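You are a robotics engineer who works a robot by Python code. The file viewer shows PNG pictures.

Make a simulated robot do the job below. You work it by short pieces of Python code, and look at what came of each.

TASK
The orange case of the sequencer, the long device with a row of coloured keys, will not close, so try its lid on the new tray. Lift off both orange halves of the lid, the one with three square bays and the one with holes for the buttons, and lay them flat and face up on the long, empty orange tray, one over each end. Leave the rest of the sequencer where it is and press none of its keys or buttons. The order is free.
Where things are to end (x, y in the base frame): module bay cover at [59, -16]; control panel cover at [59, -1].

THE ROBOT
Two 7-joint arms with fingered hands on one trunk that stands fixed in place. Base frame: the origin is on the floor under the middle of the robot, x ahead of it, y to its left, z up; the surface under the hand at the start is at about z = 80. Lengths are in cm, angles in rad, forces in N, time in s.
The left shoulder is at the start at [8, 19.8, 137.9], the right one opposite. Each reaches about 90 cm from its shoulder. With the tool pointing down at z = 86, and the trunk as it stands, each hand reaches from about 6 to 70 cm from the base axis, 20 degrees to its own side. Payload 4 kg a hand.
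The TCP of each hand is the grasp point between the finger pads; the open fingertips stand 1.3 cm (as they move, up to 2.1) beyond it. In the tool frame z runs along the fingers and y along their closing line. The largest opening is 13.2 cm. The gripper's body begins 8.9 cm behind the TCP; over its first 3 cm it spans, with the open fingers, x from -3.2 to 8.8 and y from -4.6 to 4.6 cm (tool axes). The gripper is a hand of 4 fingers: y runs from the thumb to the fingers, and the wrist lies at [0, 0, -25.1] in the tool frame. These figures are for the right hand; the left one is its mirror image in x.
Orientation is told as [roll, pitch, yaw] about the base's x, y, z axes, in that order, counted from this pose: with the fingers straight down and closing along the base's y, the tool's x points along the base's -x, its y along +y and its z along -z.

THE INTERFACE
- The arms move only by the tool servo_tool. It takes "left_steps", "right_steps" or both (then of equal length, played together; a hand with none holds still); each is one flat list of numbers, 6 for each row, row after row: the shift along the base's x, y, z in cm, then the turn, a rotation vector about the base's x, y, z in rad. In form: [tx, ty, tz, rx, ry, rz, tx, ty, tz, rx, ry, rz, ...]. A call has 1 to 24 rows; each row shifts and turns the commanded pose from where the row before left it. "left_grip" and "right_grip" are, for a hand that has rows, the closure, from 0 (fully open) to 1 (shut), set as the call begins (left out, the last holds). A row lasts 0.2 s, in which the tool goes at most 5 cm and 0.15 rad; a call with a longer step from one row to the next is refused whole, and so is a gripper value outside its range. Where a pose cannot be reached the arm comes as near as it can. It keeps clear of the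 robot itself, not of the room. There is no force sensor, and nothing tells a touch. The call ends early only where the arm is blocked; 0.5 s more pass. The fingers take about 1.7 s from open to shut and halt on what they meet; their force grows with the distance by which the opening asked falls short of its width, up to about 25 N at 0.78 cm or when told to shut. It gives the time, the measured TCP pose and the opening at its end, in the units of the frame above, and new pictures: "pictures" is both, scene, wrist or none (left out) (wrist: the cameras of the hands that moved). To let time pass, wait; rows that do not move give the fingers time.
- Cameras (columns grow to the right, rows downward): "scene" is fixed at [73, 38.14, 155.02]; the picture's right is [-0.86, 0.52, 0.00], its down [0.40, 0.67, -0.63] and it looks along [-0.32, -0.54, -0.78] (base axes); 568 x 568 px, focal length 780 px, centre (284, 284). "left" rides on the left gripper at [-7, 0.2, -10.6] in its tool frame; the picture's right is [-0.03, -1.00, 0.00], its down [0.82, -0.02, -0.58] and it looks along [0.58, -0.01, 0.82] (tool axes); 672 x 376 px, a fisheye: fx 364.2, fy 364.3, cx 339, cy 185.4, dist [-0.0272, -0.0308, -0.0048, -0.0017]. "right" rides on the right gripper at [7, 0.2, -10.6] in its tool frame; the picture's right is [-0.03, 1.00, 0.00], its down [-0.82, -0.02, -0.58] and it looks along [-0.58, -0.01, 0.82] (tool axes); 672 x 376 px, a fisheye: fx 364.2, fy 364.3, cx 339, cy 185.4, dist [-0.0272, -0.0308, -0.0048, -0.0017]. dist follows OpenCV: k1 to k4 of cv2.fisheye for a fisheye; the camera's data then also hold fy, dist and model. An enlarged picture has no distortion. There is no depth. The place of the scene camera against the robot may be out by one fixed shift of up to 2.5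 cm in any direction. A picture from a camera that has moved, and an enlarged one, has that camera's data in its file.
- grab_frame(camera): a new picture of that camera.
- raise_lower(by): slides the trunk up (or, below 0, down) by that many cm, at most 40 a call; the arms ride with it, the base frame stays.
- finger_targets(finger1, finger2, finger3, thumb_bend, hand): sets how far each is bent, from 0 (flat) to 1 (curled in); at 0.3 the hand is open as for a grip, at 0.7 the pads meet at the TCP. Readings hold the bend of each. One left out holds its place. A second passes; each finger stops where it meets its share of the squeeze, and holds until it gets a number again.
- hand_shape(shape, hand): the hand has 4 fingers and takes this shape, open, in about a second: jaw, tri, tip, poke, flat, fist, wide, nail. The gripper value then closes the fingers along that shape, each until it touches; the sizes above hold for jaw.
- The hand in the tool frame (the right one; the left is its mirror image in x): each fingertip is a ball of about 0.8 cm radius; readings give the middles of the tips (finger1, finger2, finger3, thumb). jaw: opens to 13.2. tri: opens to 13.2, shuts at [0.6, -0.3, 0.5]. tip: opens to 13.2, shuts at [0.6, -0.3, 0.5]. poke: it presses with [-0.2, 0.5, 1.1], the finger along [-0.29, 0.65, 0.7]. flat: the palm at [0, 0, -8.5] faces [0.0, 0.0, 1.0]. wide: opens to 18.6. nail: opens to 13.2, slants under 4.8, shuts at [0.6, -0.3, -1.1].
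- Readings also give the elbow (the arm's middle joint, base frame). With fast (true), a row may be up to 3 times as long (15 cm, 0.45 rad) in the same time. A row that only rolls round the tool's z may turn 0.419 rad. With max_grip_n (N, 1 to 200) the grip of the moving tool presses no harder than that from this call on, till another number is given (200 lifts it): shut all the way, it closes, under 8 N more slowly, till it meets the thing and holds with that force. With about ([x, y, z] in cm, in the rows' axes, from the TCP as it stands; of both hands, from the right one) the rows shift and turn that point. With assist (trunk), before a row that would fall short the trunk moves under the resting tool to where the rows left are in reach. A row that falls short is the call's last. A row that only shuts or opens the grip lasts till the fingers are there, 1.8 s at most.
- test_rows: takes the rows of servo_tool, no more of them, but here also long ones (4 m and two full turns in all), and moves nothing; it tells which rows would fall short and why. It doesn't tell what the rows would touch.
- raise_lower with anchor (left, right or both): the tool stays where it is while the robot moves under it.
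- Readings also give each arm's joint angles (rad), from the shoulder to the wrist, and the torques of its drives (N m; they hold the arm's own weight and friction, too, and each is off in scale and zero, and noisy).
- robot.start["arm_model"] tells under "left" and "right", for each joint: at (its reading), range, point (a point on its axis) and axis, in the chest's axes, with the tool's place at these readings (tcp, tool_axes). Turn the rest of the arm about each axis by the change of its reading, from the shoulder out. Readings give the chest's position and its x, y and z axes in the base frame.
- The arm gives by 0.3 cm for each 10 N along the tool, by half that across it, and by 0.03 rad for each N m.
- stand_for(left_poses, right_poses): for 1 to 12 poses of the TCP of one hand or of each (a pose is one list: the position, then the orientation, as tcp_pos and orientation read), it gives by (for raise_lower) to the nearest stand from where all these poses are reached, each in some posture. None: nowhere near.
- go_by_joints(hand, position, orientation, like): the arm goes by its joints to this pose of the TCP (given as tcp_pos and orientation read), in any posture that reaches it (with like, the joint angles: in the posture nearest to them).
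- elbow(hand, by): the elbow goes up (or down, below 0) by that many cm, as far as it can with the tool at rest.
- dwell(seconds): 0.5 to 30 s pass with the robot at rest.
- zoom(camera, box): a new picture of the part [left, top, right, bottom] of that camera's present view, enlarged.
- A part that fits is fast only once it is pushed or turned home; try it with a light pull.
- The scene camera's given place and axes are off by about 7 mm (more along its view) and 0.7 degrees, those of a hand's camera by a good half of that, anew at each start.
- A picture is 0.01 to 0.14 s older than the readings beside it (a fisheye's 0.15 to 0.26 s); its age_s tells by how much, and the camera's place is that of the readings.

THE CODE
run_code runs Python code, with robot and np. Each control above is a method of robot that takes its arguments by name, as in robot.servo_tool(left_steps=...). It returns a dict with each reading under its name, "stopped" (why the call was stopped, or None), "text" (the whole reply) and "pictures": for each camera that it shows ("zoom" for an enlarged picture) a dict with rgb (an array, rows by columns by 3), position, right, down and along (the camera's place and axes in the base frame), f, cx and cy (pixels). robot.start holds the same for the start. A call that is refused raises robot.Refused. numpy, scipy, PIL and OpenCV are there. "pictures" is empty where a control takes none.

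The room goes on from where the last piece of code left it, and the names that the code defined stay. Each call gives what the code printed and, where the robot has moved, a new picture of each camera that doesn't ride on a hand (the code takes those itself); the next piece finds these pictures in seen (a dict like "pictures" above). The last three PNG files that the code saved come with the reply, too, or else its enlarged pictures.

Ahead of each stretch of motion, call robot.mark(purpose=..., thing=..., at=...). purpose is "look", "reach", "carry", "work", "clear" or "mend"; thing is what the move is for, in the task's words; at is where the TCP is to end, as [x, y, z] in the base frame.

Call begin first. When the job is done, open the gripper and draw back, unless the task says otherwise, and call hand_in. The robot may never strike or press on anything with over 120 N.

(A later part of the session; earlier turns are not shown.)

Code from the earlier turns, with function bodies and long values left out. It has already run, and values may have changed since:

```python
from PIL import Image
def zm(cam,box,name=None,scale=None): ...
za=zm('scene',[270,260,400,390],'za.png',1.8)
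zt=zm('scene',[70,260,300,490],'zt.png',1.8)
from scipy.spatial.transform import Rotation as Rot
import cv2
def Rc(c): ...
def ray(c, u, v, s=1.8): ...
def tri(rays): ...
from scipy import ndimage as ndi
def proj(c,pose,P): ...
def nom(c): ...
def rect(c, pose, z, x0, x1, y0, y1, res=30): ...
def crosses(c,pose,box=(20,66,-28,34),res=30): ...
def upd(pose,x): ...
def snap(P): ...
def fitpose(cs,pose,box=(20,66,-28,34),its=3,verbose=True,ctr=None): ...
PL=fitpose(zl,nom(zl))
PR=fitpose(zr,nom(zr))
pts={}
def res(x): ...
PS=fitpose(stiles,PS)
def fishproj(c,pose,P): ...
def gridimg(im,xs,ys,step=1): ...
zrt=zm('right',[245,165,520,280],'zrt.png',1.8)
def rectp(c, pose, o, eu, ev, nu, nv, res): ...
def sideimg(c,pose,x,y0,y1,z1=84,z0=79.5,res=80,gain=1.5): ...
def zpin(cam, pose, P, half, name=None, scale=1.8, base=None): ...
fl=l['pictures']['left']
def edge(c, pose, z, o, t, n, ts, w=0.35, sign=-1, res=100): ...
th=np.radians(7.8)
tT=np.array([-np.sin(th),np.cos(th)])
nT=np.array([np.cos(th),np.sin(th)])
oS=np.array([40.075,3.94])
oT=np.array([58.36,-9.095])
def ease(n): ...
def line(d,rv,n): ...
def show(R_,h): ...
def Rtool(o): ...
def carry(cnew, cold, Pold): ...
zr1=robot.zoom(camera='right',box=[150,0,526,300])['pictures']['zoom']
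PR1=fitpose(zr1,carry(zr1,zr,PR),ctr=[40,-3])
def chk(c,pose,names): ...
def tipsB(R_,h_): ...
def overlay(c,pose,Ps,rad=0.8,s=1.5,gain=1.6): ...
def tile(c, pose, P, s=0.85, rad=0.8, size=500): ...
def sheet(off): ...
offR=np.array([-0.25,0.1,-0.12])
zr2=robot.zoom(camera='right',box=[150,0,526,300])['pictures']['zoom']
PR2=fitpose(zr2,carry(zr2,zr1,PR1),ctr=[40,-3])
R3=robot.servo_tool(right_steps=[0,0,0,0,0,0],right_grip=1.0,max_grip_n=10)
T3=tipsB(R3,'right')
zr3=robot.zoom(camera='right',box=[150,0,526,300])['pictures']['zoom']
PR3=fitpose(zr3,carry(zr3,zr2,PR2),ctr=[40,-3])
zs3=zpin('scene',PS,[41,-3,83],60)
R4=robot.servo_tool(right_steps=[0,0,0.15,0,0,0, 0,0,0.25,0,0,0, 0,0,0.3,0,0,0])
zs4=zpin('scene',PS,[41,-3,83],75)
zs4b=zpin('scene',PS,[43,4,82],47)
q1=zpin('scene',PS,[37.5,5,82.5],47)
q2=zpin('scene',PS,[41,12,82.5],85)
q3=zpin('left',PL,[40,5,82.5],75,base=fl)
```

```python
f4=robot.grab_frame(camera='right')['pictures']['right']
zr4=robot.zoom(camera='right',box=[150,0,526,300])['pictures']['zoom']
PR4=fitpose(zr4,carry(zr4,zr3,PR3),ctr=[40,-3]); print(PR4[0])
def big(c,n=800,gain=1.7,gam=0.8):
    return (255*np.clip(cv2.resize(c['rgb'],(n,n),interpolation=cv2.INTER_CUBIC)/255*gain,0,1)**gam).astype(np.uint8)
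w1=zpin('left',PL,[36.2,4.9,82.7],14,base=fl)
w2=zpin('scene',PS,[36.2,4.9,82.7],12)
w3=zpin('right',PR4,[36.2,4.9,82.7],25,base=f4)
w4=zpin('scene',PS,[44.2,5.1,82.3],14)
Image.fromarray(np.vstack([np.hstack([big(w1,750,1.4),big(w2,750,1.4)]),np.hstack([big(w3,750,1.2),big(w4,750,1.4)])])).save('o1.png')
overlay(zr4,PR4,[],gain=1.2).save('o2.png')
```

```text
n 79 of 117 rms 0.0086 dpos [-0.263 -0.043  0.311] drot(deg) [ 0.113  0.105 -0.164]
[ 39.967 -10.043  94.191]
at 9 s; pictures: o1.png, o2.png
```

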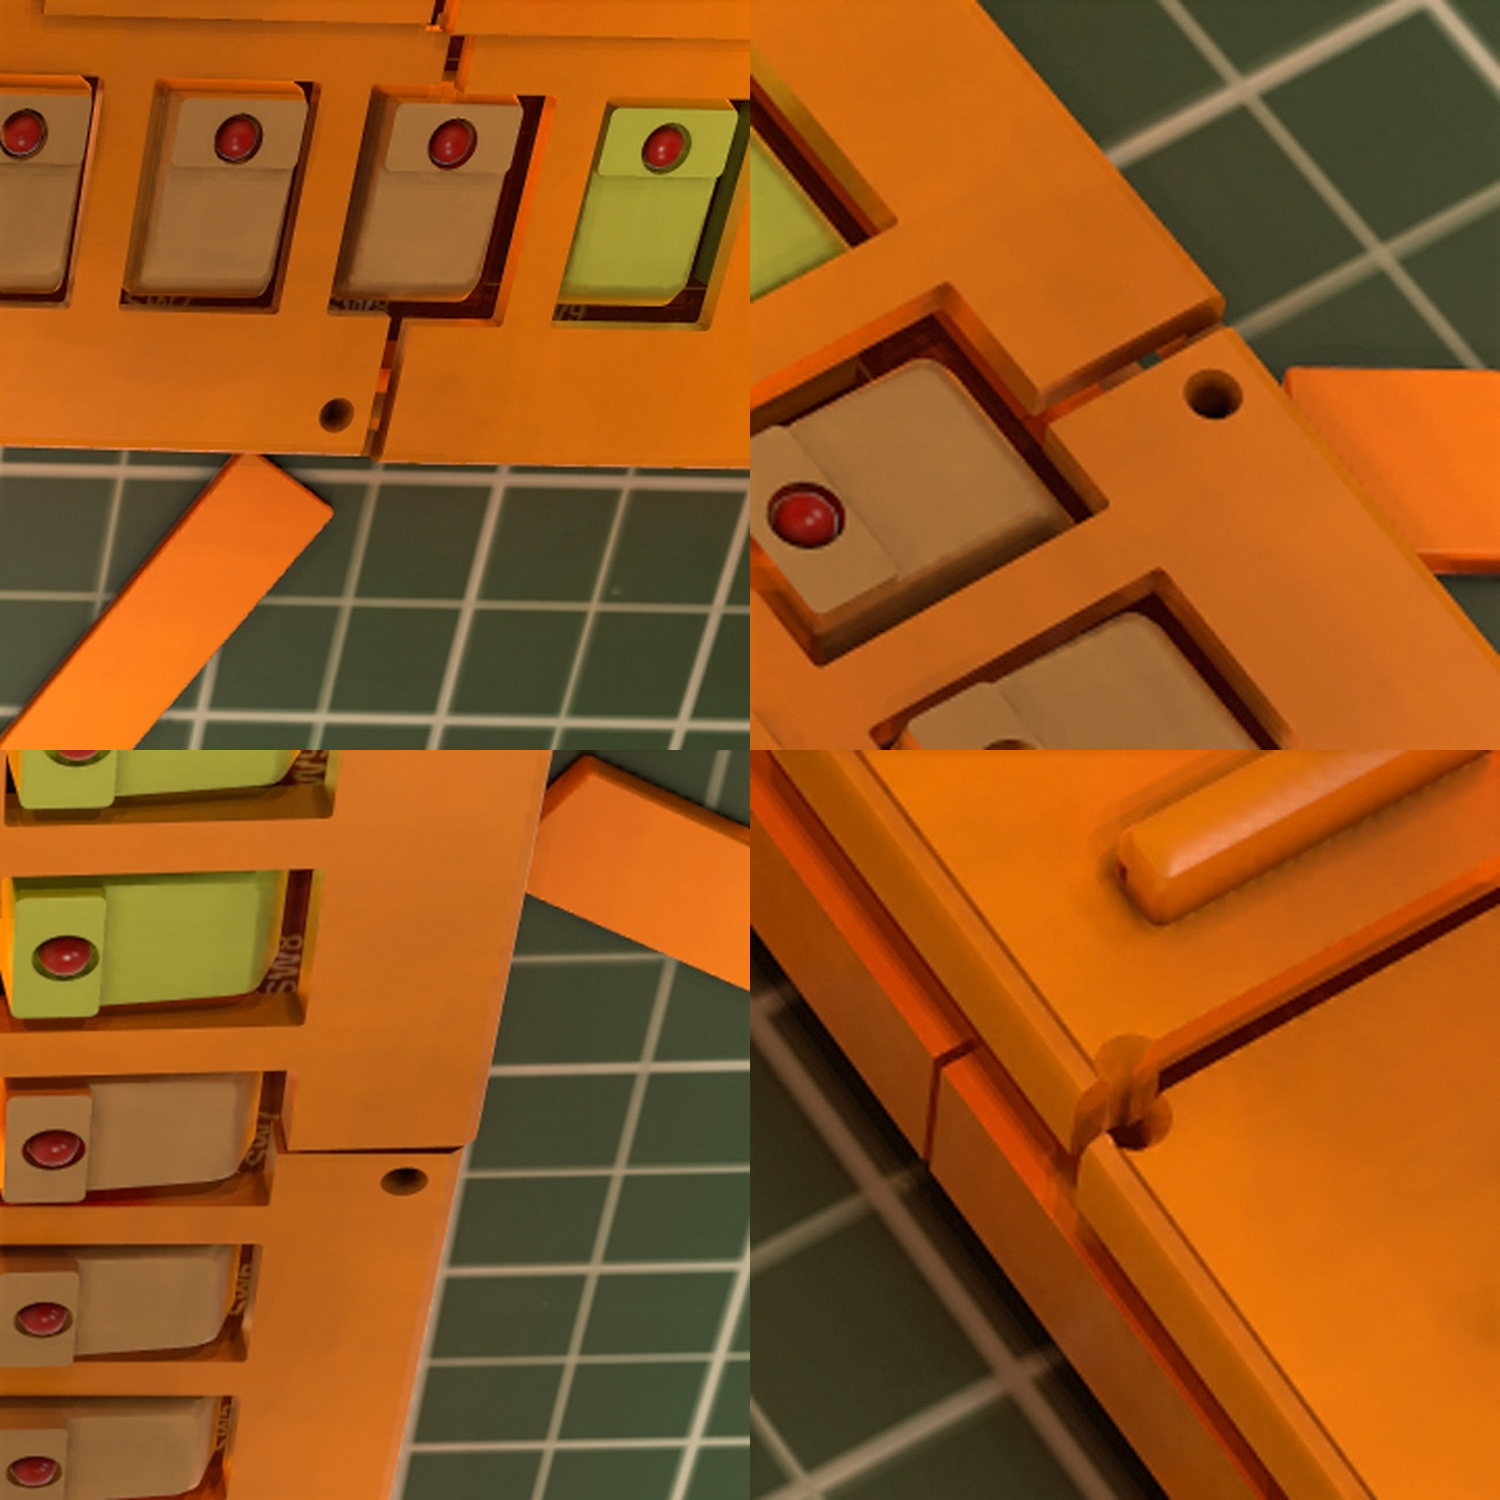

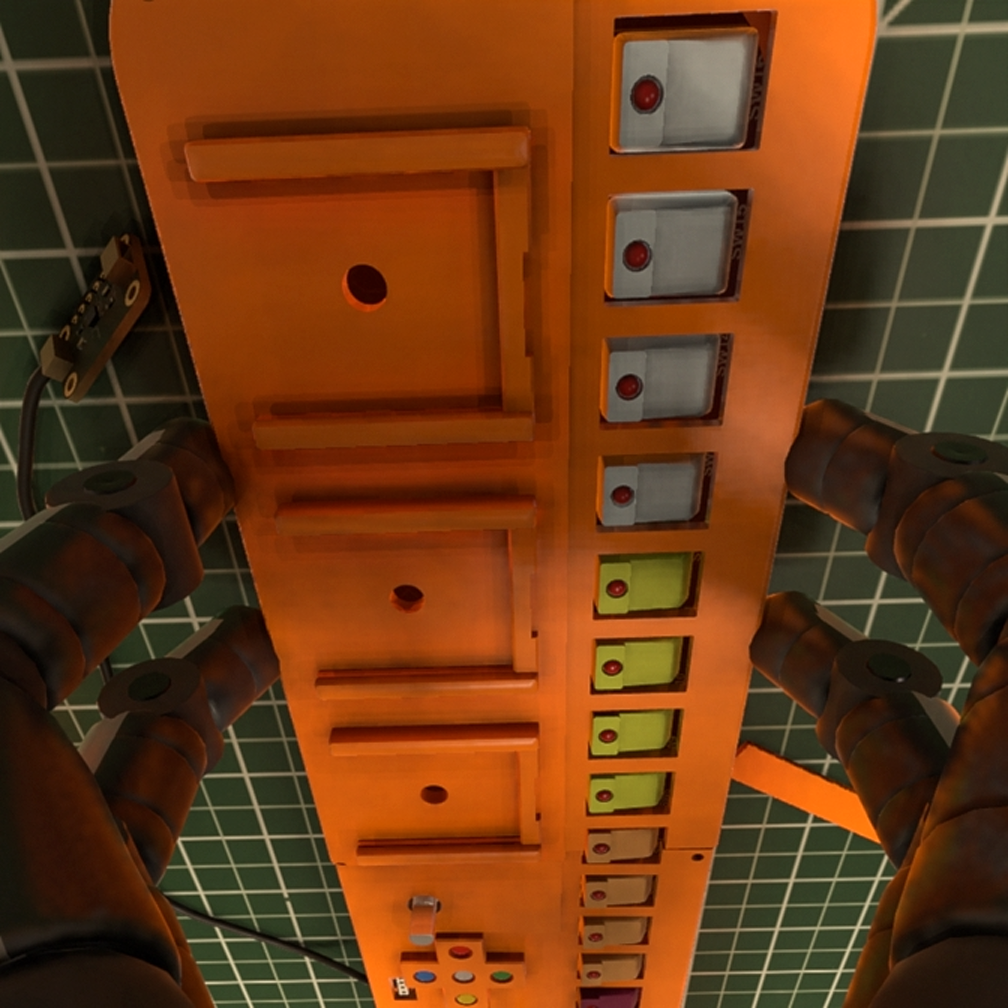

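```python
def t3(*L):
    p,e=tri([(P_[0],P_[1]@ray(c,u,v,s=s_)) for c,P_,u,v,s_ in L]); return p.round(3),np.round(e,3)
sL=750/672; sS=750/568
print('LED9',t3((w1,PL,451,143,sL),(w2,PS,56,515,sS),(w3,PR4,53,399,sL)))
print('key9 corner +x-y',t3((w1,PL,521,98,sL),(w2,PS,-12,448,sS),(w3,PR4,7,346,sL)))
print('screw',t3((w1,PL,336,414,sL),(w2,PS,463,394,sS),(w3,PR4,404,431,sL)))
print('bay hole corner',t3((w1,PL,502,326,sL),(w2,PS,197,283,sS),(w3,PR4,283,320,sL)))
print('bay seam corner',t3((w1,PL,381,459,sL),(w2,PS,468,298,sS),(w3,PR4,470,394,sL)))
w5=zpin('left',PL,[39.1,5.0,82.9],8,base=fl); w6=zpin('scene',PS,[39.1,5.0,82.9],7)
Image.fromarray(np.hstack([big(w5,750,1.4),big(w6,750,1.4)])).save('o1.png')
```

```text
LED9 (array([38.256,  4.772, 82.959]), array([0.025, 0.021, 0.007]))
key9 corner +x-y (array([38.515,  4.278, 82.99 ]), array([0.131, 0.185, 0.066]))
screw (array([35.985,  5.229, 82.914]), array([0.027, 0.019, 0.01 ]))
bay hole corner (array([36.831,  4.003, 83.01 ]), array([0.022, 0.039, 0.043]))
bay seam corner (array([35.629,  4.779, 82.979]), array([0.027, 0.025, 0.007]))
at 9 s; pictures: o1.png
```

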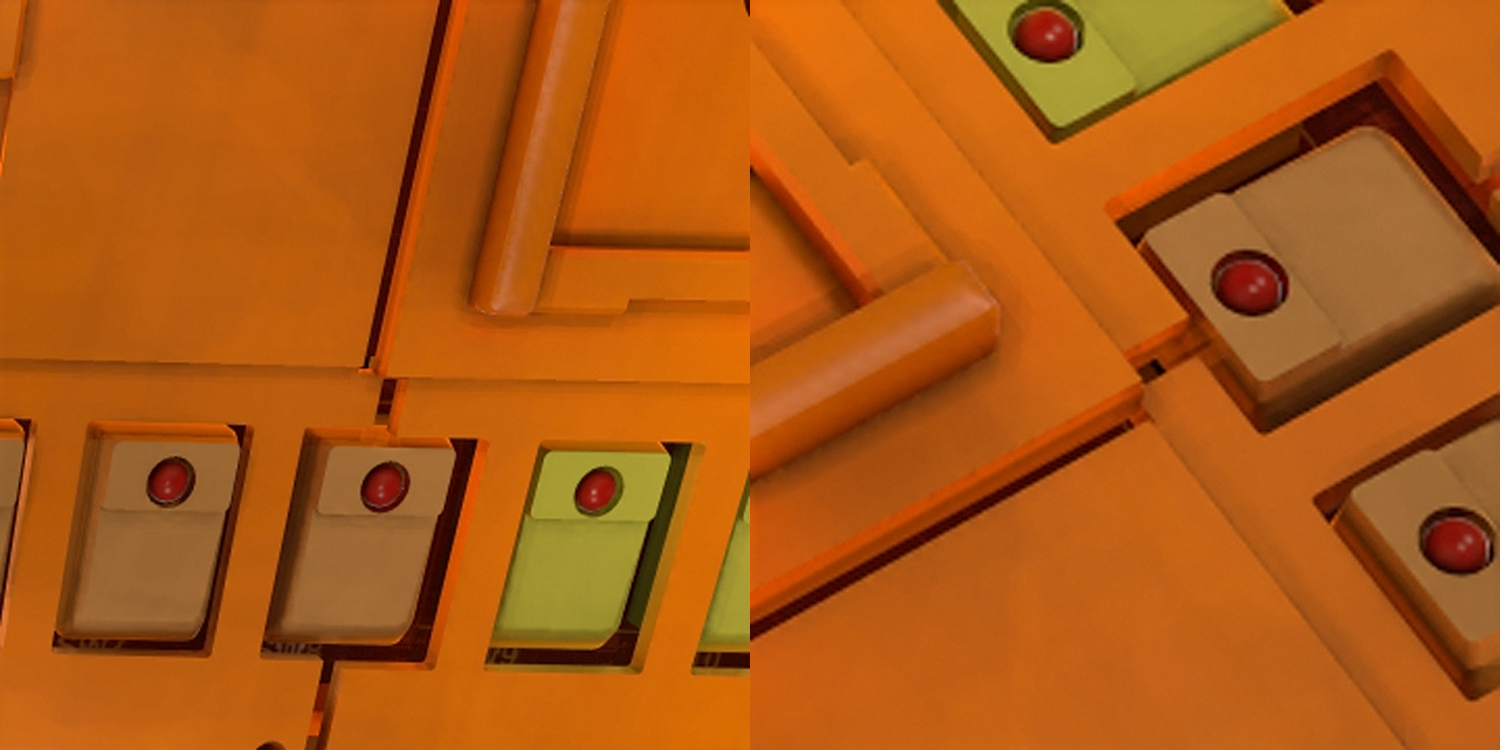

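```python
R5=robot.servo_tool(right_steps=[0.02,-0.02,0.18,0,0,0, 0.03,-0.05,0.14,0,0,0, 0.02,-0.13,0.05,0,0,0, 0,-0.15,0.03,0,0,0, 0,-0.15,0.03,0,0,0])
show(R5,'right')
q2=zpin('scene',PS,[41,8,82.5],90); overlay(q2,PS,[],s=2,gain=1.4).save('o2.png')
q3=zpin('left',PL,[40,5,82.5],75,base=fl); overlay(q3,PL,[],s=1.5,gain=1.4).save('o3.png')
```

```text
{'tcp_pos': [40.3, -3.52, 83.84], 'orientation': [0.002, -0.003, 1.57], 'width': 8.46, 'shape': 'jaw', 'bend': [0.45, 0.45, 0.43, 0.44], 'fingertips': [[1.81, 4.88, 0.5], [-1.75, 4.85, 0.53], [-1.77, -5.21, 0.53], [1.72, -5.1, 0.45]], 'joint angles': [-0.466, -0.407, 0.974, 1.075, 2.477, 2.012, -0.201], 'elbow': [13.16, -17.23, 110.67], "right joints allow a turn about the tool's z of": [3.316, -2.967]} None 10.0
at 10 s; pictures: scene, o2.png, o3.png
```

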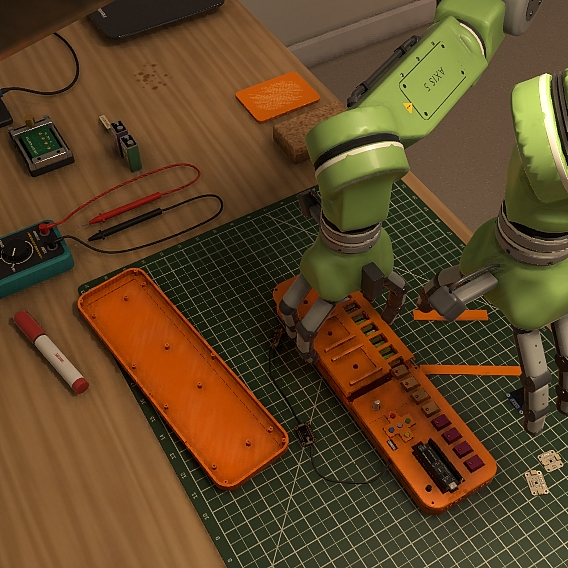

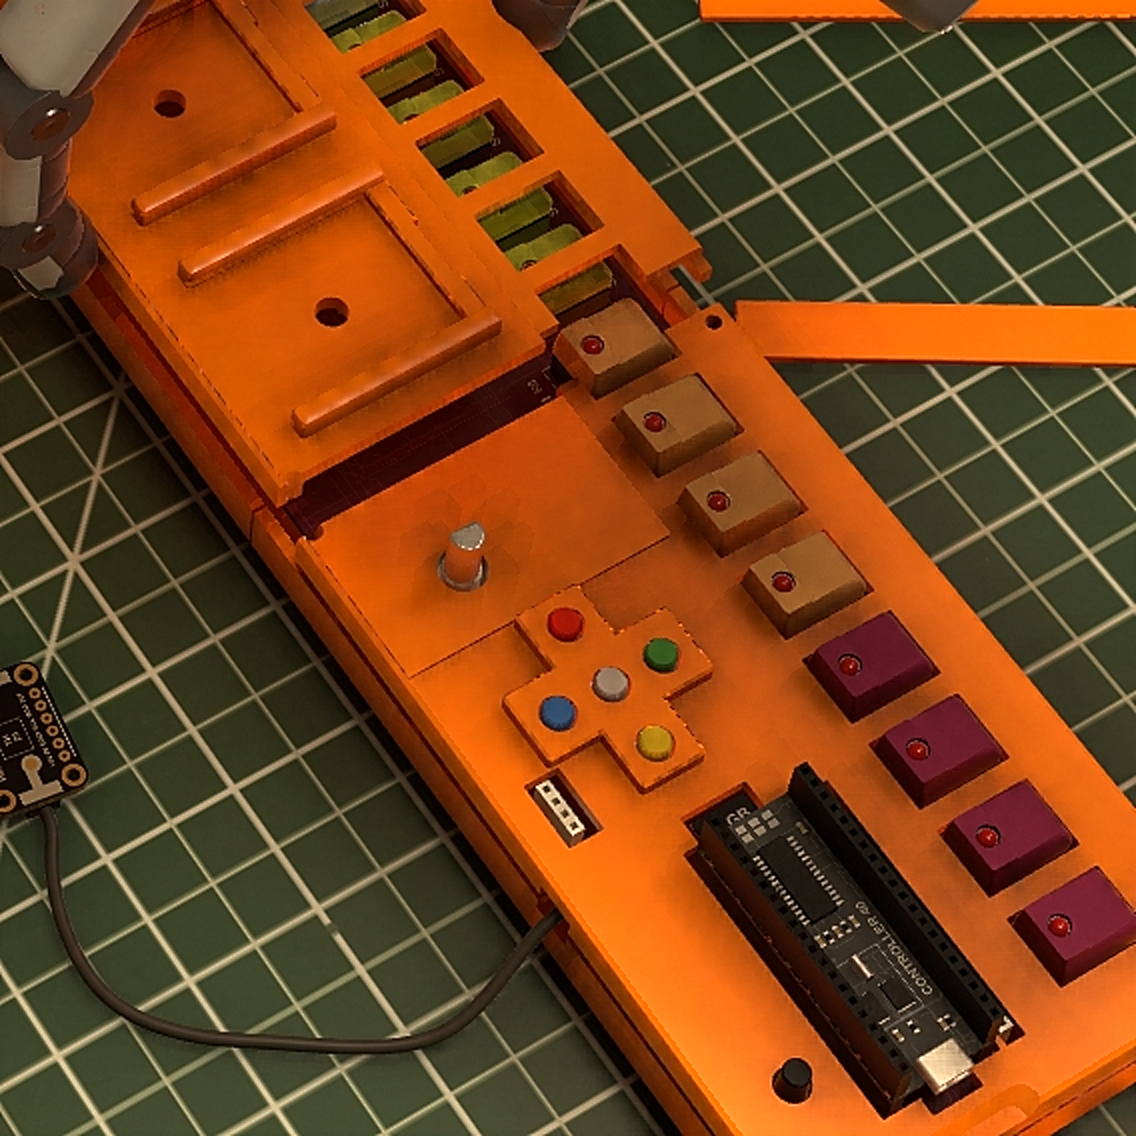

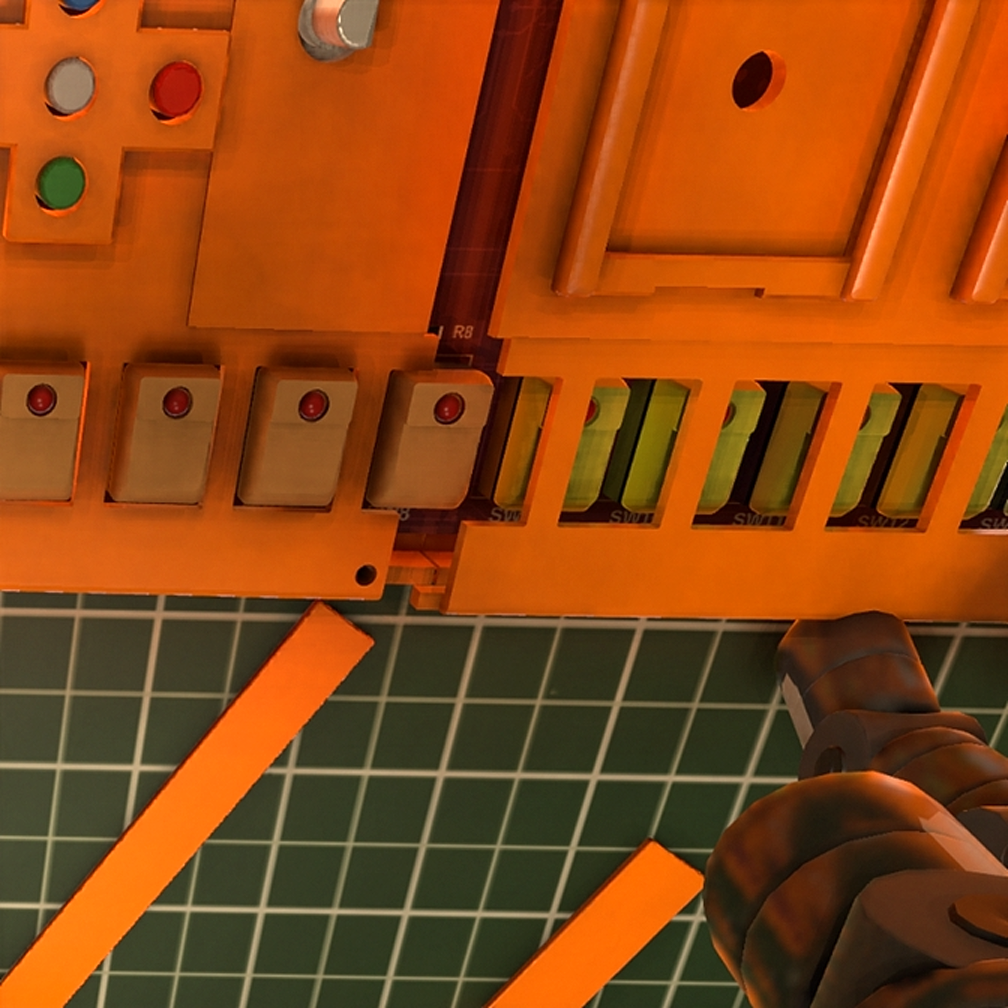

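```python
def onz(c,pose,u,v,z,s=1.8):
    d=pose[1]@ray(c,u,v,s); return pose[0]+d*(z-pose[0][2])/d[2]
print('pen',onz(zrt,PR,470,808,81),onz(zrt,PR,240,848,81),onz(zrt,PR,110,865,81), onz(zt,PS,45,555,81))
def hole(c,pose,P,r=0.29,res=100,w=0.6):
    # centre of a round hole's top rim by gradient on a circle
    im=rectp(c,pose,[P[0]-w,P[1]-w,P[2]],[1,0,0],[0,1,0],2*w,2*w,res).astype(float)
    g=ndi.gaussian_filter(im[...,1]+0.3*im[...,0],1.5); gy,gx=np.gradient(g)
    t=np.linspace(0,2*np.pi,72,endpoint=False); best=(-1,)
    for rr in np.arange(r-0.04,r+0.041,0.01):
      for dx in np.arange(-0.25,0.251,0.01):
        DY=np.arange(-0.25,0.251,0.01)
        u=(w+dx+rr*np.cos(t))[None]*res-.5+0*DY[:,None]; v=(w+DY[:,None]+rr*np.sin(t)[None])*res-.5
        sc=ndi.map_coordinates(gx,[v,u],order=1)*np.cos(t)+ndi.map_coordinates(gy,[v,u],order=1)*np.sin(t)
        sc=np.sqrt(np.clip(sc,0,None)).mean(1); k=sc.argmax()
        if sc[k]>best[0]: best=(sc[k],P[0]+dx,P[1]+DY[k],rr)
    return np.array(best[1:])
H0={}
for k in ('bay1','bay2','bay3'):
    P=pts[k].copy(); P[2]=82.42
    print(k,'S0',hole(za,PS,P),'R1',hole(zr1,PR1,P),'R2',hole(zr2,PR2,P),'| gripped R3',hole(zr3,PR3,P),'S3',hole(zs3,PS,P))
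f5=robot.grab_frame(camera='right')['pictures']['right']
zr5=robot.zoom(camera='right',box=[150,0,526,300])['pictures']['zoom']
PR5=fitpose(zr5,carry(zr5,zr4,PR4),ctr=[40,-3]); print(PR5[0])
overlay(zr5,PR5,[],gain=1.2).save('o2.png')
```

```text
pen [ 68.029 -12.622  81.   ] [ 69.903 -20.703  81.   ] [ 70.694 -25.403  81.   ] [ 68.499 -12.676  81.   ]
bay1 S0 [41.88 -7.59  0.3 ] R1 [41.89 -7.56  0.27] R2 [41.89 -7.57  0.26] | gripped R3 [41.95 -7.55  0.26] S3 [41.93 -7.56  0.29]
bay2 S0 [41.875 -2.433  0.3  ] R1 [41.915 -2.353  0.3  ] R2 [41.915 -2.353  0.29 ] | gripped R3 [41.955 -2.333  0.29 ] S3 [41.905 -2.413  0.3  ]
bay3 S0 [41.879  2.682  0.3  ] R1 [41.919  2.772  0.29 ] R2 [41.919  2.802  0.29 ] | gripped R3 [41.929  2.812  0.29 ] S3 [41.889  2.692  0.3  ]
 n 94 of 140 rms 0.0098 dpos [-0.122 -0.052  0.184] drot(deg) [ 0.212 -0.034 -0.158]
[ 40.098 -10.462  94.664]
at 10 s; pictures: o2.png
```

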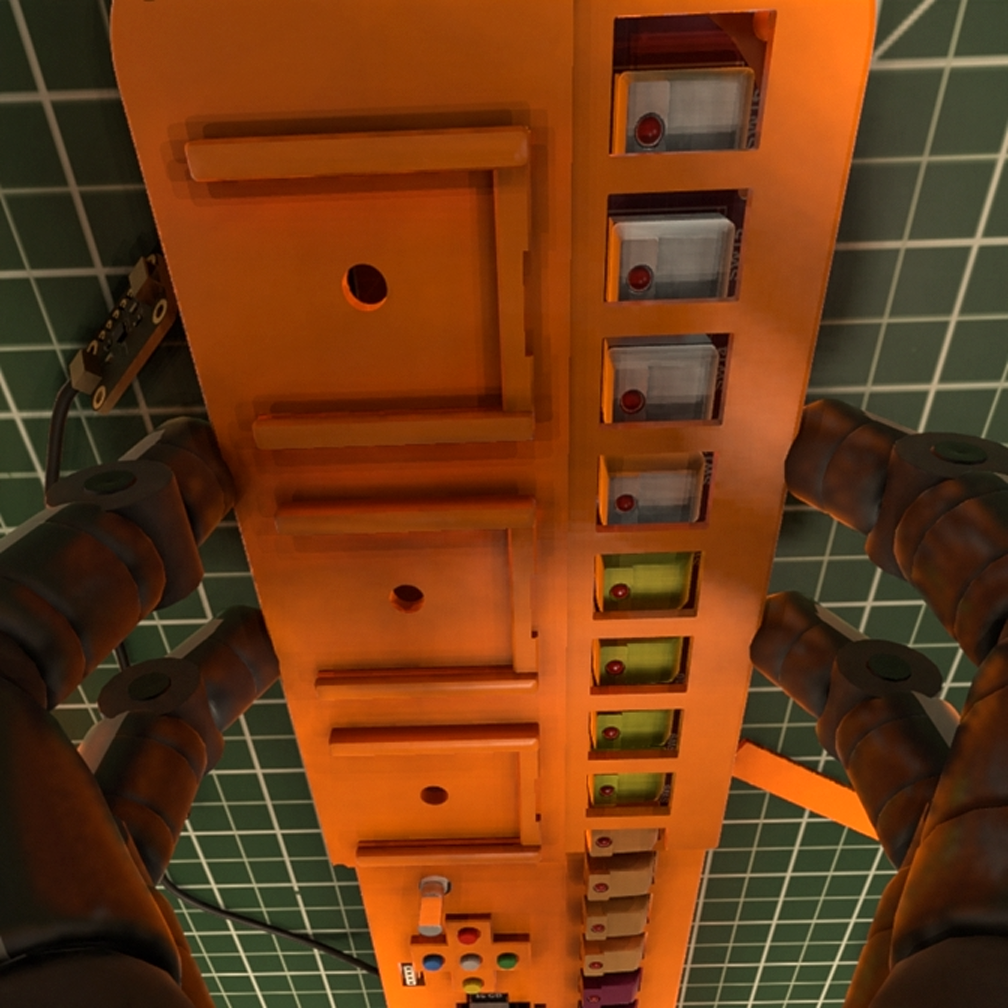

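```python
def arc(p0,p1,up0,up1,dyaw,n):
    # cubic-like path: leaves straight up, arrives straight down
    p0=np.array(p0,float);p1=np.array(p1,float)
    C=[p0,p0+[0,0,up0*0.5],p0+[0,0,up0],p1+[0,0,up1],p1+[0,0,up1*0.5],p1]
    from math import comb
    t=ease(n); B=np.array([[comb(5,i)*x**i*(1-x)**(5-i) for i in range(6)] for x in t])
    P=B@np.array(C); w=B[:,3:].sum(1)
    return np.c_[np.diff(P,axis=0),np.zeros((n,2)),np.diff(w)*dyaw],P
cmdR=np.array([40.33,-3.5,83.83]); goal=np.array([59.434,-16.02,83.55])
rows,P=arc(cmdR,goal,7,7,np.radians(7.55),18)
print(P.round(1).tolist(),abs(rows).max(0))
R6=robot.servo_tool(right_steps=rows.ravel().tolist()); cmdR=goal
show(R6,'right')
f6=robot.grab_frame(camera='right')['pictures']['right']
zr6=robot.zoom(camera='right',box=[150,0,526,300])['pictures']['zoom']
overlay(zr6,nom(zr6),[],gain=1.2).save('o1.png')
zs6=zpin('scene',PS,[59.3,-16,83],75); overlay(zs6,PS,[],s=2,gain=1.3).save('o2.png')
```

```text
[[40.3, -3.5, 83.8], [40.3, -3.5, 84.4], [40.4, -3.5, 85.1], [40.6, -3.7, 85.9], [41.1, -4.0, 86.7], [42.0, -4.6, 87.5], [43.4, -5.5, 88.2], [45.2, -6.7, 88.7], [47.4, -8.2, 89.1], [49.9, -9.8, 89.2], [52.3, -11.4, 89.0], [54.6, -12.8, 88.6], [56.4, -14.0, 88.0], [57.8, -14.9, 87.3], [58.7, -15.5, 86.4], [59.2, -15.8, 85.6], [59.4, -16.0, 84.8], [59.4, -16.0, 84.1], [59.4, -16.0, 83.6]] [2.45  1.605 0.838 0.    0.    0.017]
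{'tcp_pos': [59.25, -16.0, 83.49], 'orientation': [-0.001, -0.003, 1.699], 'width': 8.43, 'shape': 'jaw', 'bend': [0.45, 0.45, 0.43, 0.44], 'fingertips': [[1.81, 4.88, 0.5], [-1.75, 4.85, 0.53], [-1.77, -5.21, 0.53], [1.72, -5.1, 0.45]], 'joint angles': [-0.072, 0.339, 0.588, 0.555, 2.588, 1.782, -0.609], 'elbow': [28.97, -18.43, 114.9], "right joints allow a turn about the tool's z of": [3.665, -2.443]} None 14.0
at 14 s; pictures: scene, o1.png, o2.png
```

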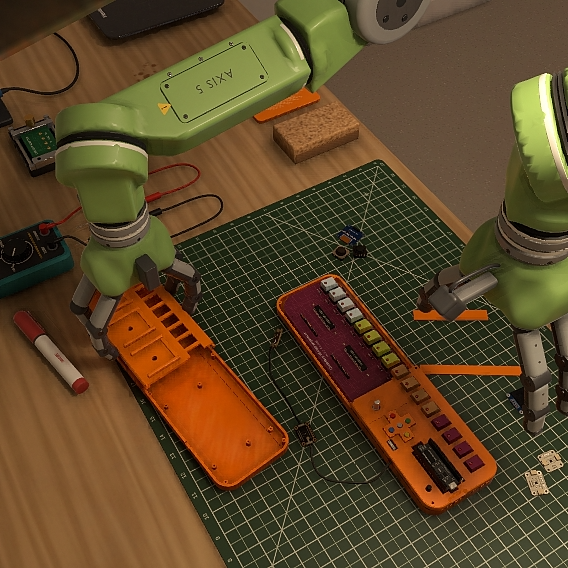

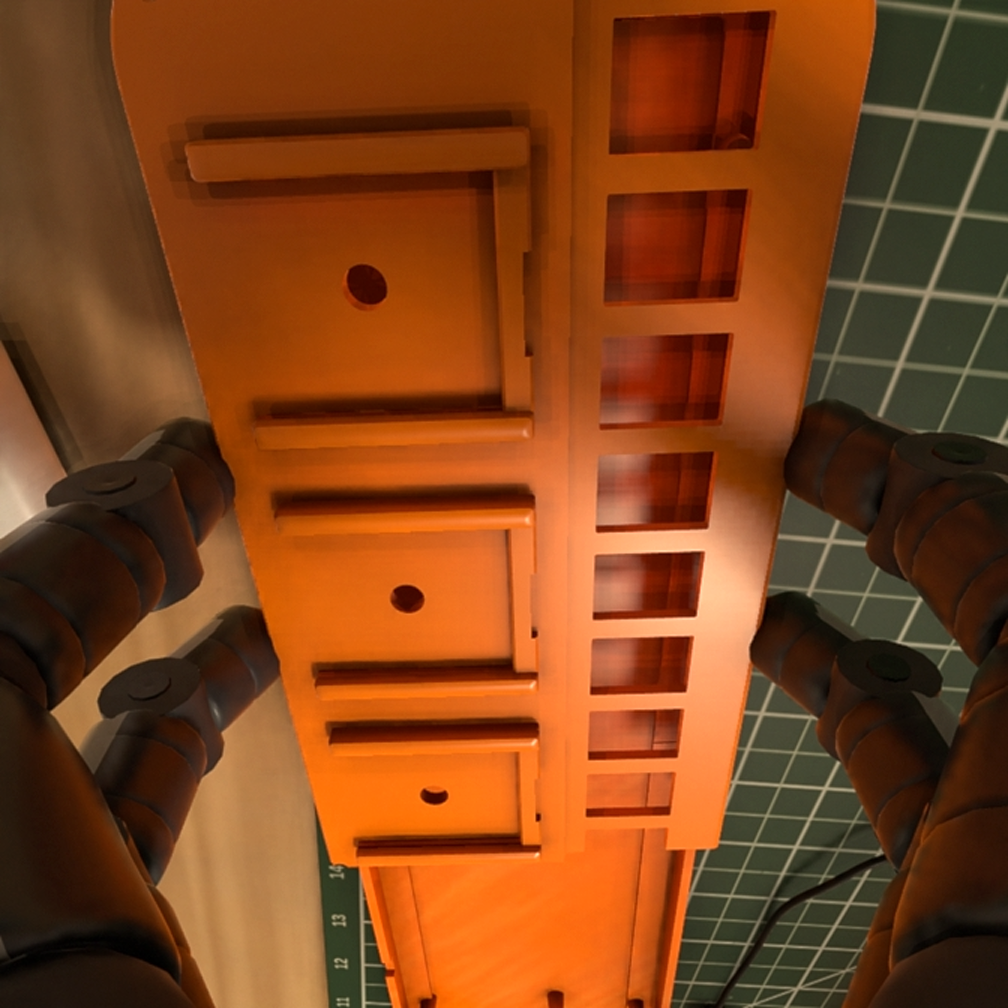

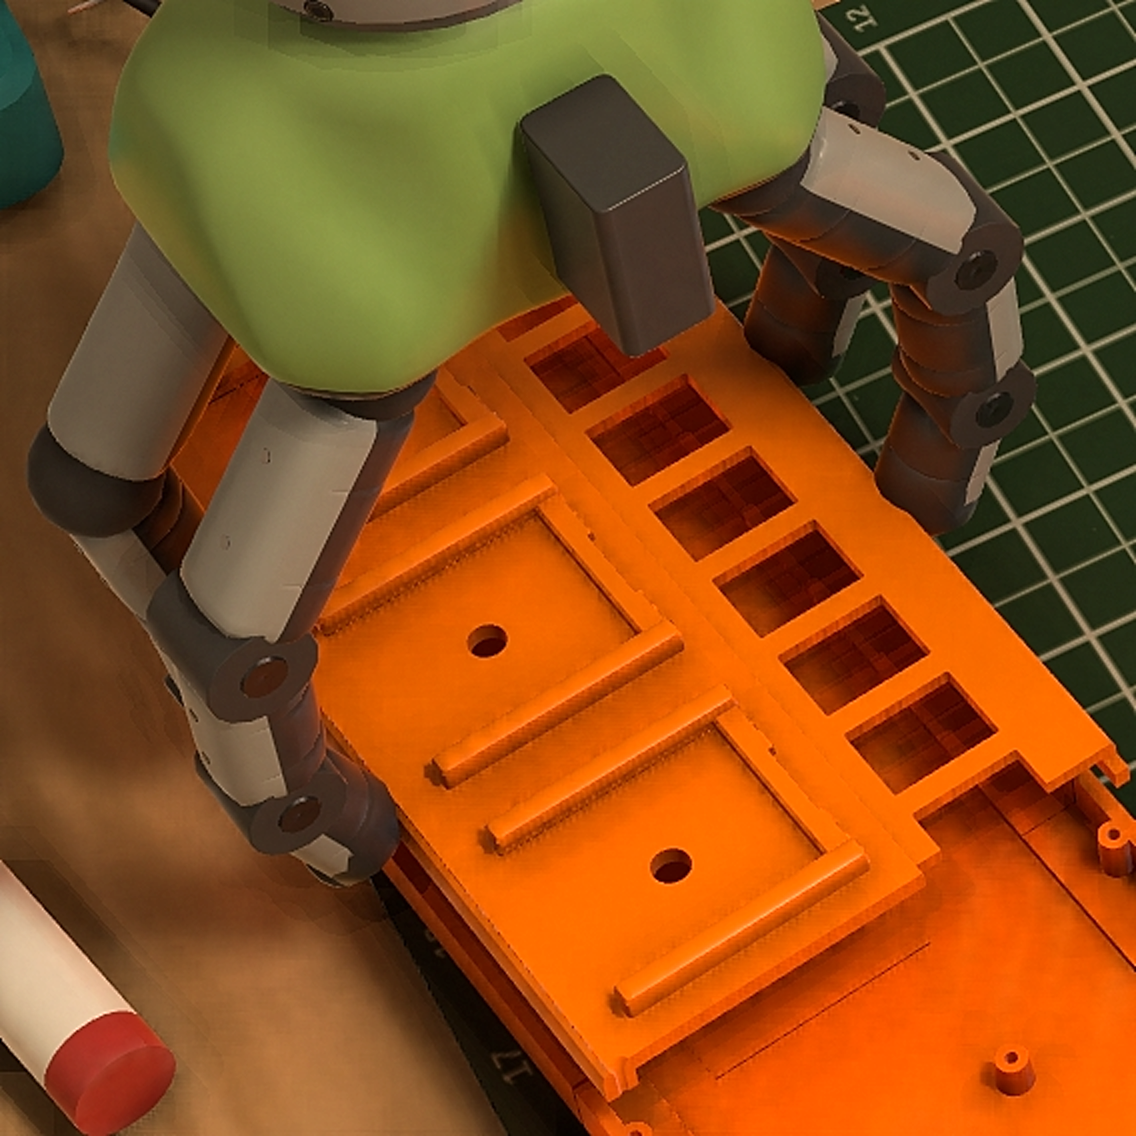

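```python
zr6b=robot.zoom(camera='right',box=[400,0,640,240])['pictures']['zoom']
zr6c=robot.zoom(camera='right',box=[340,200,516,376])['pictures']['zoom']
g=carry(zr6,zr5,PR5); g=(g[0]+[-0.15,0,0],g[1])
PR6=fitpose([zr6,zr6b,zr6c],g,ctr=[53,-15]); print(PR6[0])
def Rz(a): return Rot.from_rotvec([0,0,a]).as_matrix()
def seq2tray(P,dz=0): 
    return (np.atleast_2d(P)-np.r_[oS,0])@Rz(th).T+np.r_[oT,dz]
def moved(P,Pa,Pb): return (np.atleast_2d(P)-Pa[0])@Pa[1]@Pb[1].T+Pb[0]
# lid points at the start and as gripped
M0=np.array([[41.89,-7.56,82.49],[41.90,-2.41,82.49],[41.90,2.72,82.49],[35.575,-10,82.3],[35.575,4.8,82.3],[44.575,-10,82.3],[44.575,4.8,82.3]])
M3=(M0-[40.075,-2.4,0])@Rz(np.radians(0.25)).T+[40.075+0.035,-2.4+0.02,0]
M6=moved(M3,PR3,PR6); Gl=seq2tray(M0)
Rt=Rz(th)
print('error in tray axes\n',(M6-Gl)@Rt)
for i in (1,2):
    hS=hole(zs6,PS,M6[i]); hR=hole(zr6,PR6,M6[i]); print(M6[i],hS,hR)
    p,e=tri([(PS[0],(np.r_[hS[:2],M6[i,2]]-PS[0])/np.linalg.norm(np.r_[hS[:2],M6[i,2]]-PS[0])),(PR6[0],(np.r_[hR[:2],M6[i,2]]-PR6[0])/np.linalg.norm(np.r_[hR[:2],M6[i,2]]-PR6[0]))])
    print('  tri',p,e,(p-Gl[i])@Rt)
zt_=M6[3,2]+0.05
print('near edge S',edge(zs6,PS,zt_,oT-4.5*nT,tT,-nT,np.arange(-3,1,1.0)))
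print('near edge R',edge(zr6,PR6,zt_,oT-4.5*nT,tT,-nT,np.arange(-13,1,1.0)))
print('far edge R',edge(zr6,PR6,zt_,oT+4.5*nT,tT,nT,np.arange(-13,1,1.0)))
print('tray near R',edge(zr6c,PR6,81.55,oT-4.5*nT,tT,-nT,np.arange(4,13,1.0)))
print('tray far R',edge(zr6,PR6,81.55,oT+4.5*nT,tT,nT,np.arange(4,10,1.0)))
overlay(zr6c,PR6,[],gain=1.2,s=1.2).save('o1.png')
```

```text
n 241 of 338 rms 0.0089 dpos [0.014 0.101 0.36 ] drot(deg) [ 0.23   0.052 -0.18 ]
[ 60.094 -22.949  94.54 ]
error in tray axes
 [[ 0.048 -0.036  0.999]
 [ 0.058 -0.036  0.994]
 [ 0.068 -0.036  0.989]
 [ 0.044 -0.024  0.981]
 [ 0.073 -0.024  0.968]
 [ 0.044 -0.042  1.009]
 [ 0.073 -0.042  0.996]]
[ 61.092 -15.167  83.484] [ 61.002 -15.047   0.3  ] [ 61.092 -15.167   0.3  ]
  tri [ 61.045 -15.107  83.413] [np.float64(0.05424712507697686), np.float64(0.0542471250769617)] [0.02  0.029 0.923]
[ 60.406 -10.083  83.479] [60.326 -9.993  0.3  ] [ 60.396 -10.123   0.29 ]
  tri [ 60.357 -10.038  83.414] [np.float64(0.04126826490387678), np.float64(0.04126826490388232)] [0.025 0.015 0.924]
near edge S [-0.005 -0.005 -0.005 -0.005]
near edge R [-0.045 -0.045 -0.045 -0.055 -0.145 -0.015 -0.135 -0.055 -0.165 -0.065 -0.065 -0.065 -0.075 -0.065]
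far edge R [ 0.045  0.045  0.045  0.045 -0.005  0.025  0.035  0.025 -0.005  0.025  0.025  0.015  0.025  0.045]
tray near R [0.025 0.025 0.035 0.025 0.025 0.025 0.025 0.025 0.025]
tray far R [ 0.085  0.055  0.065  0.065  0.065 -0.015]
at 14 s; pictures: o1.png
```

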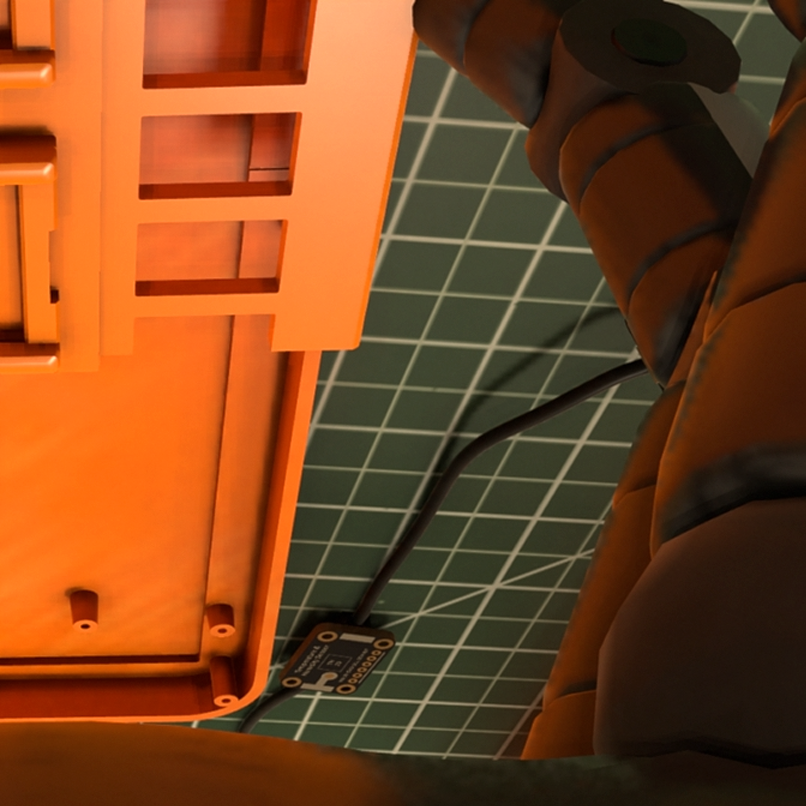

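```python
rows=np.c_[np.outer([0.3,0.3,0.2,0.12,0.08],[-0.015,0,-1.10]),np.zeros((5,3))]
R7=robot.servo_tool(right_steps=rows.ravel().tolist()); cmdR=cmdR+rows[:,:3].sum(0)
show(R7,'right')
zr7=robot.zoom(camera='right',box=[150,0,526,300])['pictures']['zoom']
zr7b=robot.zoom(camera='right',box=[400,0,640,240])['pictures']['zoom']
zr7c=robot.zoom(camera='right',box=[340,200,516,376])['pictures']['zoom']
PR7=fitpose([zr7,zr7b,zr7c],(PR6[0]+[0,0,-1.1],PR6[1]),ctr=[53,-15]); print(PR7[0])
M7=moved(M3,PR3,PR7); print((M7-Gl)@Rt)
zs7=zpin('scene',PS,[60,-11,82],50); overlay(zs7,PS,[],s=2,gain=1.3).save('o2.png')
overlay(zr7,PR7,[],gain=1.2).save('o1.png')
```

```text
{'tcp_pos': [59.51, -15.88, 82.52], 'orientation': [-0.001, -0.003, 1.697], 'width': 8.42, 'shape': 'jaw', 'bend': [0.45, 0.45, 0.44, 0.44], 'fingertips': [[1.81, 4.88, 0.5], [-1.75, 4.85, 0.53], [-1.77, -5.21, 0.53], [1.72, -5.1, 0.45]], 'joint angles': [-0.073, 0.37, 0.543, 0.538, 2.608, 1.74, -0.59], 'elbow': [29.16, -18.13, 115.09], "right joints allow a turn about the tool's z of": [3.665, -2.443]} None 15.1
 n 204 of 269 rms 0.0087 dpos [-0.232  0.035  0.225] drot(deg) [ 0.266 -0.002 -0.159]
[ 60.038 -22.965  93.435]
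[[-0.006 -0.052 -0.107]
 [ 0.009 -0.052 -0.114]
 [ 0.023 -0.052 -0.122]
 [-0.012 -0.034 -0.125]
 [ 0.03  -0.034 -0.145]
 [-0.013 -0.06  -0.095]
 [ 0.03  -0.06  -0.116]]
at 15 s; pictures: scene, o2.png, o1.png
```

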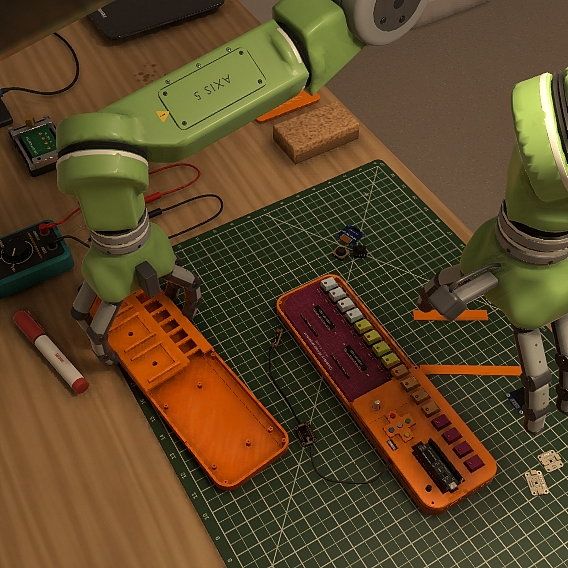

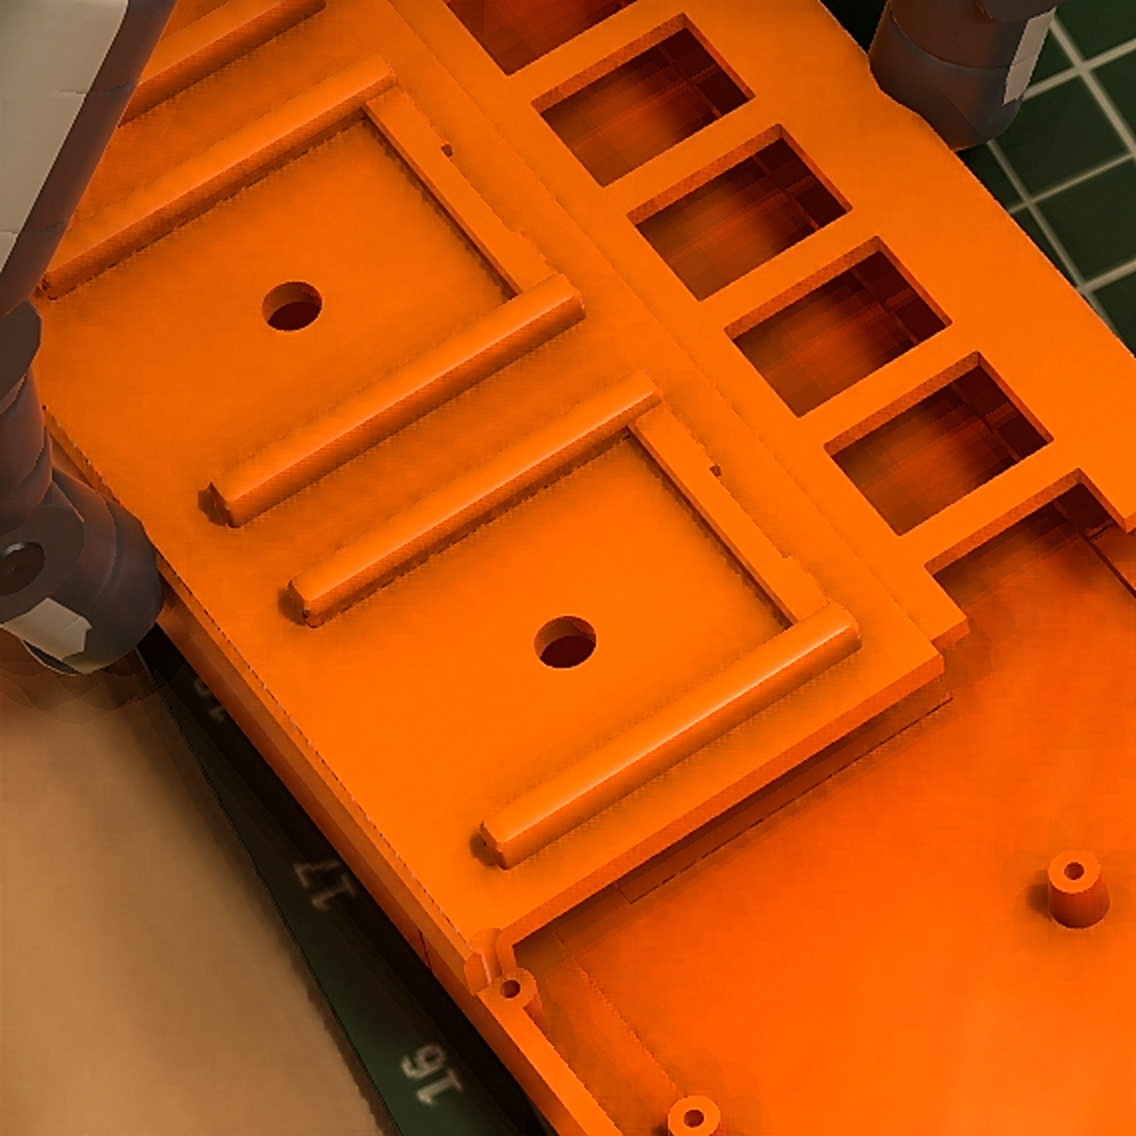

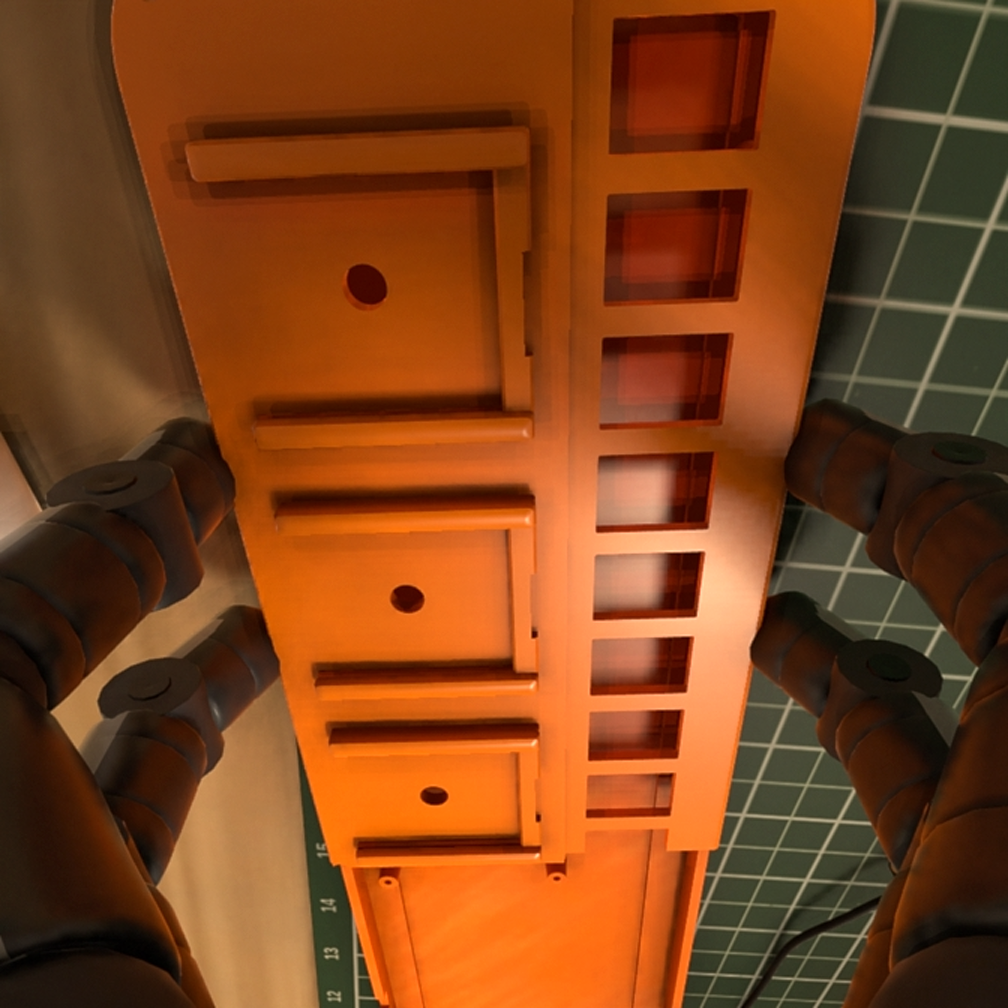

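```python
robot.mark(purpose='clear',thing='module bay cover',at=[53,-25,98])
R8=robot.servo_tool(right_steps=[0,0,0,0,0,0],right_grip=0.2)
show(R8,'right')
if R8['right_width']>9.8:
    p1=np.array([53,-25,98.]); t=ease(11)[:,None]
    P=(1-t)**3*cmdR+3*t*(1-t)**2*(cmdR+[0,0,6])+3*t*t*(1-t)*(cmdR+[0,0,12])+t**3*p1
    rows=np.c_[np.diff(P,axis=0),np.zeros((11,3))]
    R9=robot.servo_tool(right_steps=rows.ravel().tolist()); cmdR=p1
    show(R9,'right')
zs9=zpin('scene',PS,[59,-14,82],85); overlay(zs9,PS,[],s=2,gain=1.3).save('o2.png')
zs9b=zpin('scene',PS,[40,11,82],90); overlay(zs9b,PS,[],s=2,gain=1.3).save('o1.png')
```

```text
{'tcp_pos': [59.44, -15.97, 82.37], 'orientation': [-0.001, -0.003, 1.699], 'width': 10.56, 'shape': 'jaw', 'bend': [0.38, 0.38, 0.38, 0.38], 'fingertips': [[1.8, 6.16, 0.57], [-1.75, 6.14, 0.42], [-1.77, -6.05, 0.47], [1.76, -6.12, 0.38]], 'joint angles': [-0.073, 0.365, 0.545, 0.541, 2.608, 1.74, -0.59], 'elbow': [29.4, -18.25, 114.93], "right joints allow a turn about the tool's z of": [3.665, -2.443]} None 16.7
{'tcp_pos': [53.1, -24.83, 97.93], 'orientation': [-0.003, -0.003, 1.699], 'width': 10.6, 'shape': 'jaw', 'bend': [0.38, 0.38, 0.38, 0.38], 'fingertips': [[1.8, 6.16, 0.57], [-1.8, 6.13, 0.63], [-1.77, -6.05, 0.47], [1.76, -6.12, 0.38]], 'joint angles': [0.117, -0.12, 1.258, 0.712, 2.278, 2.339, -1.11], 'elbow': [22.52, -21.67, 118.56], "right joints allow a turn about the tool's z of": [4.538, -1.92]} None 19.4
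at 19 s; pictures: scene, o2.png, o1.png
```

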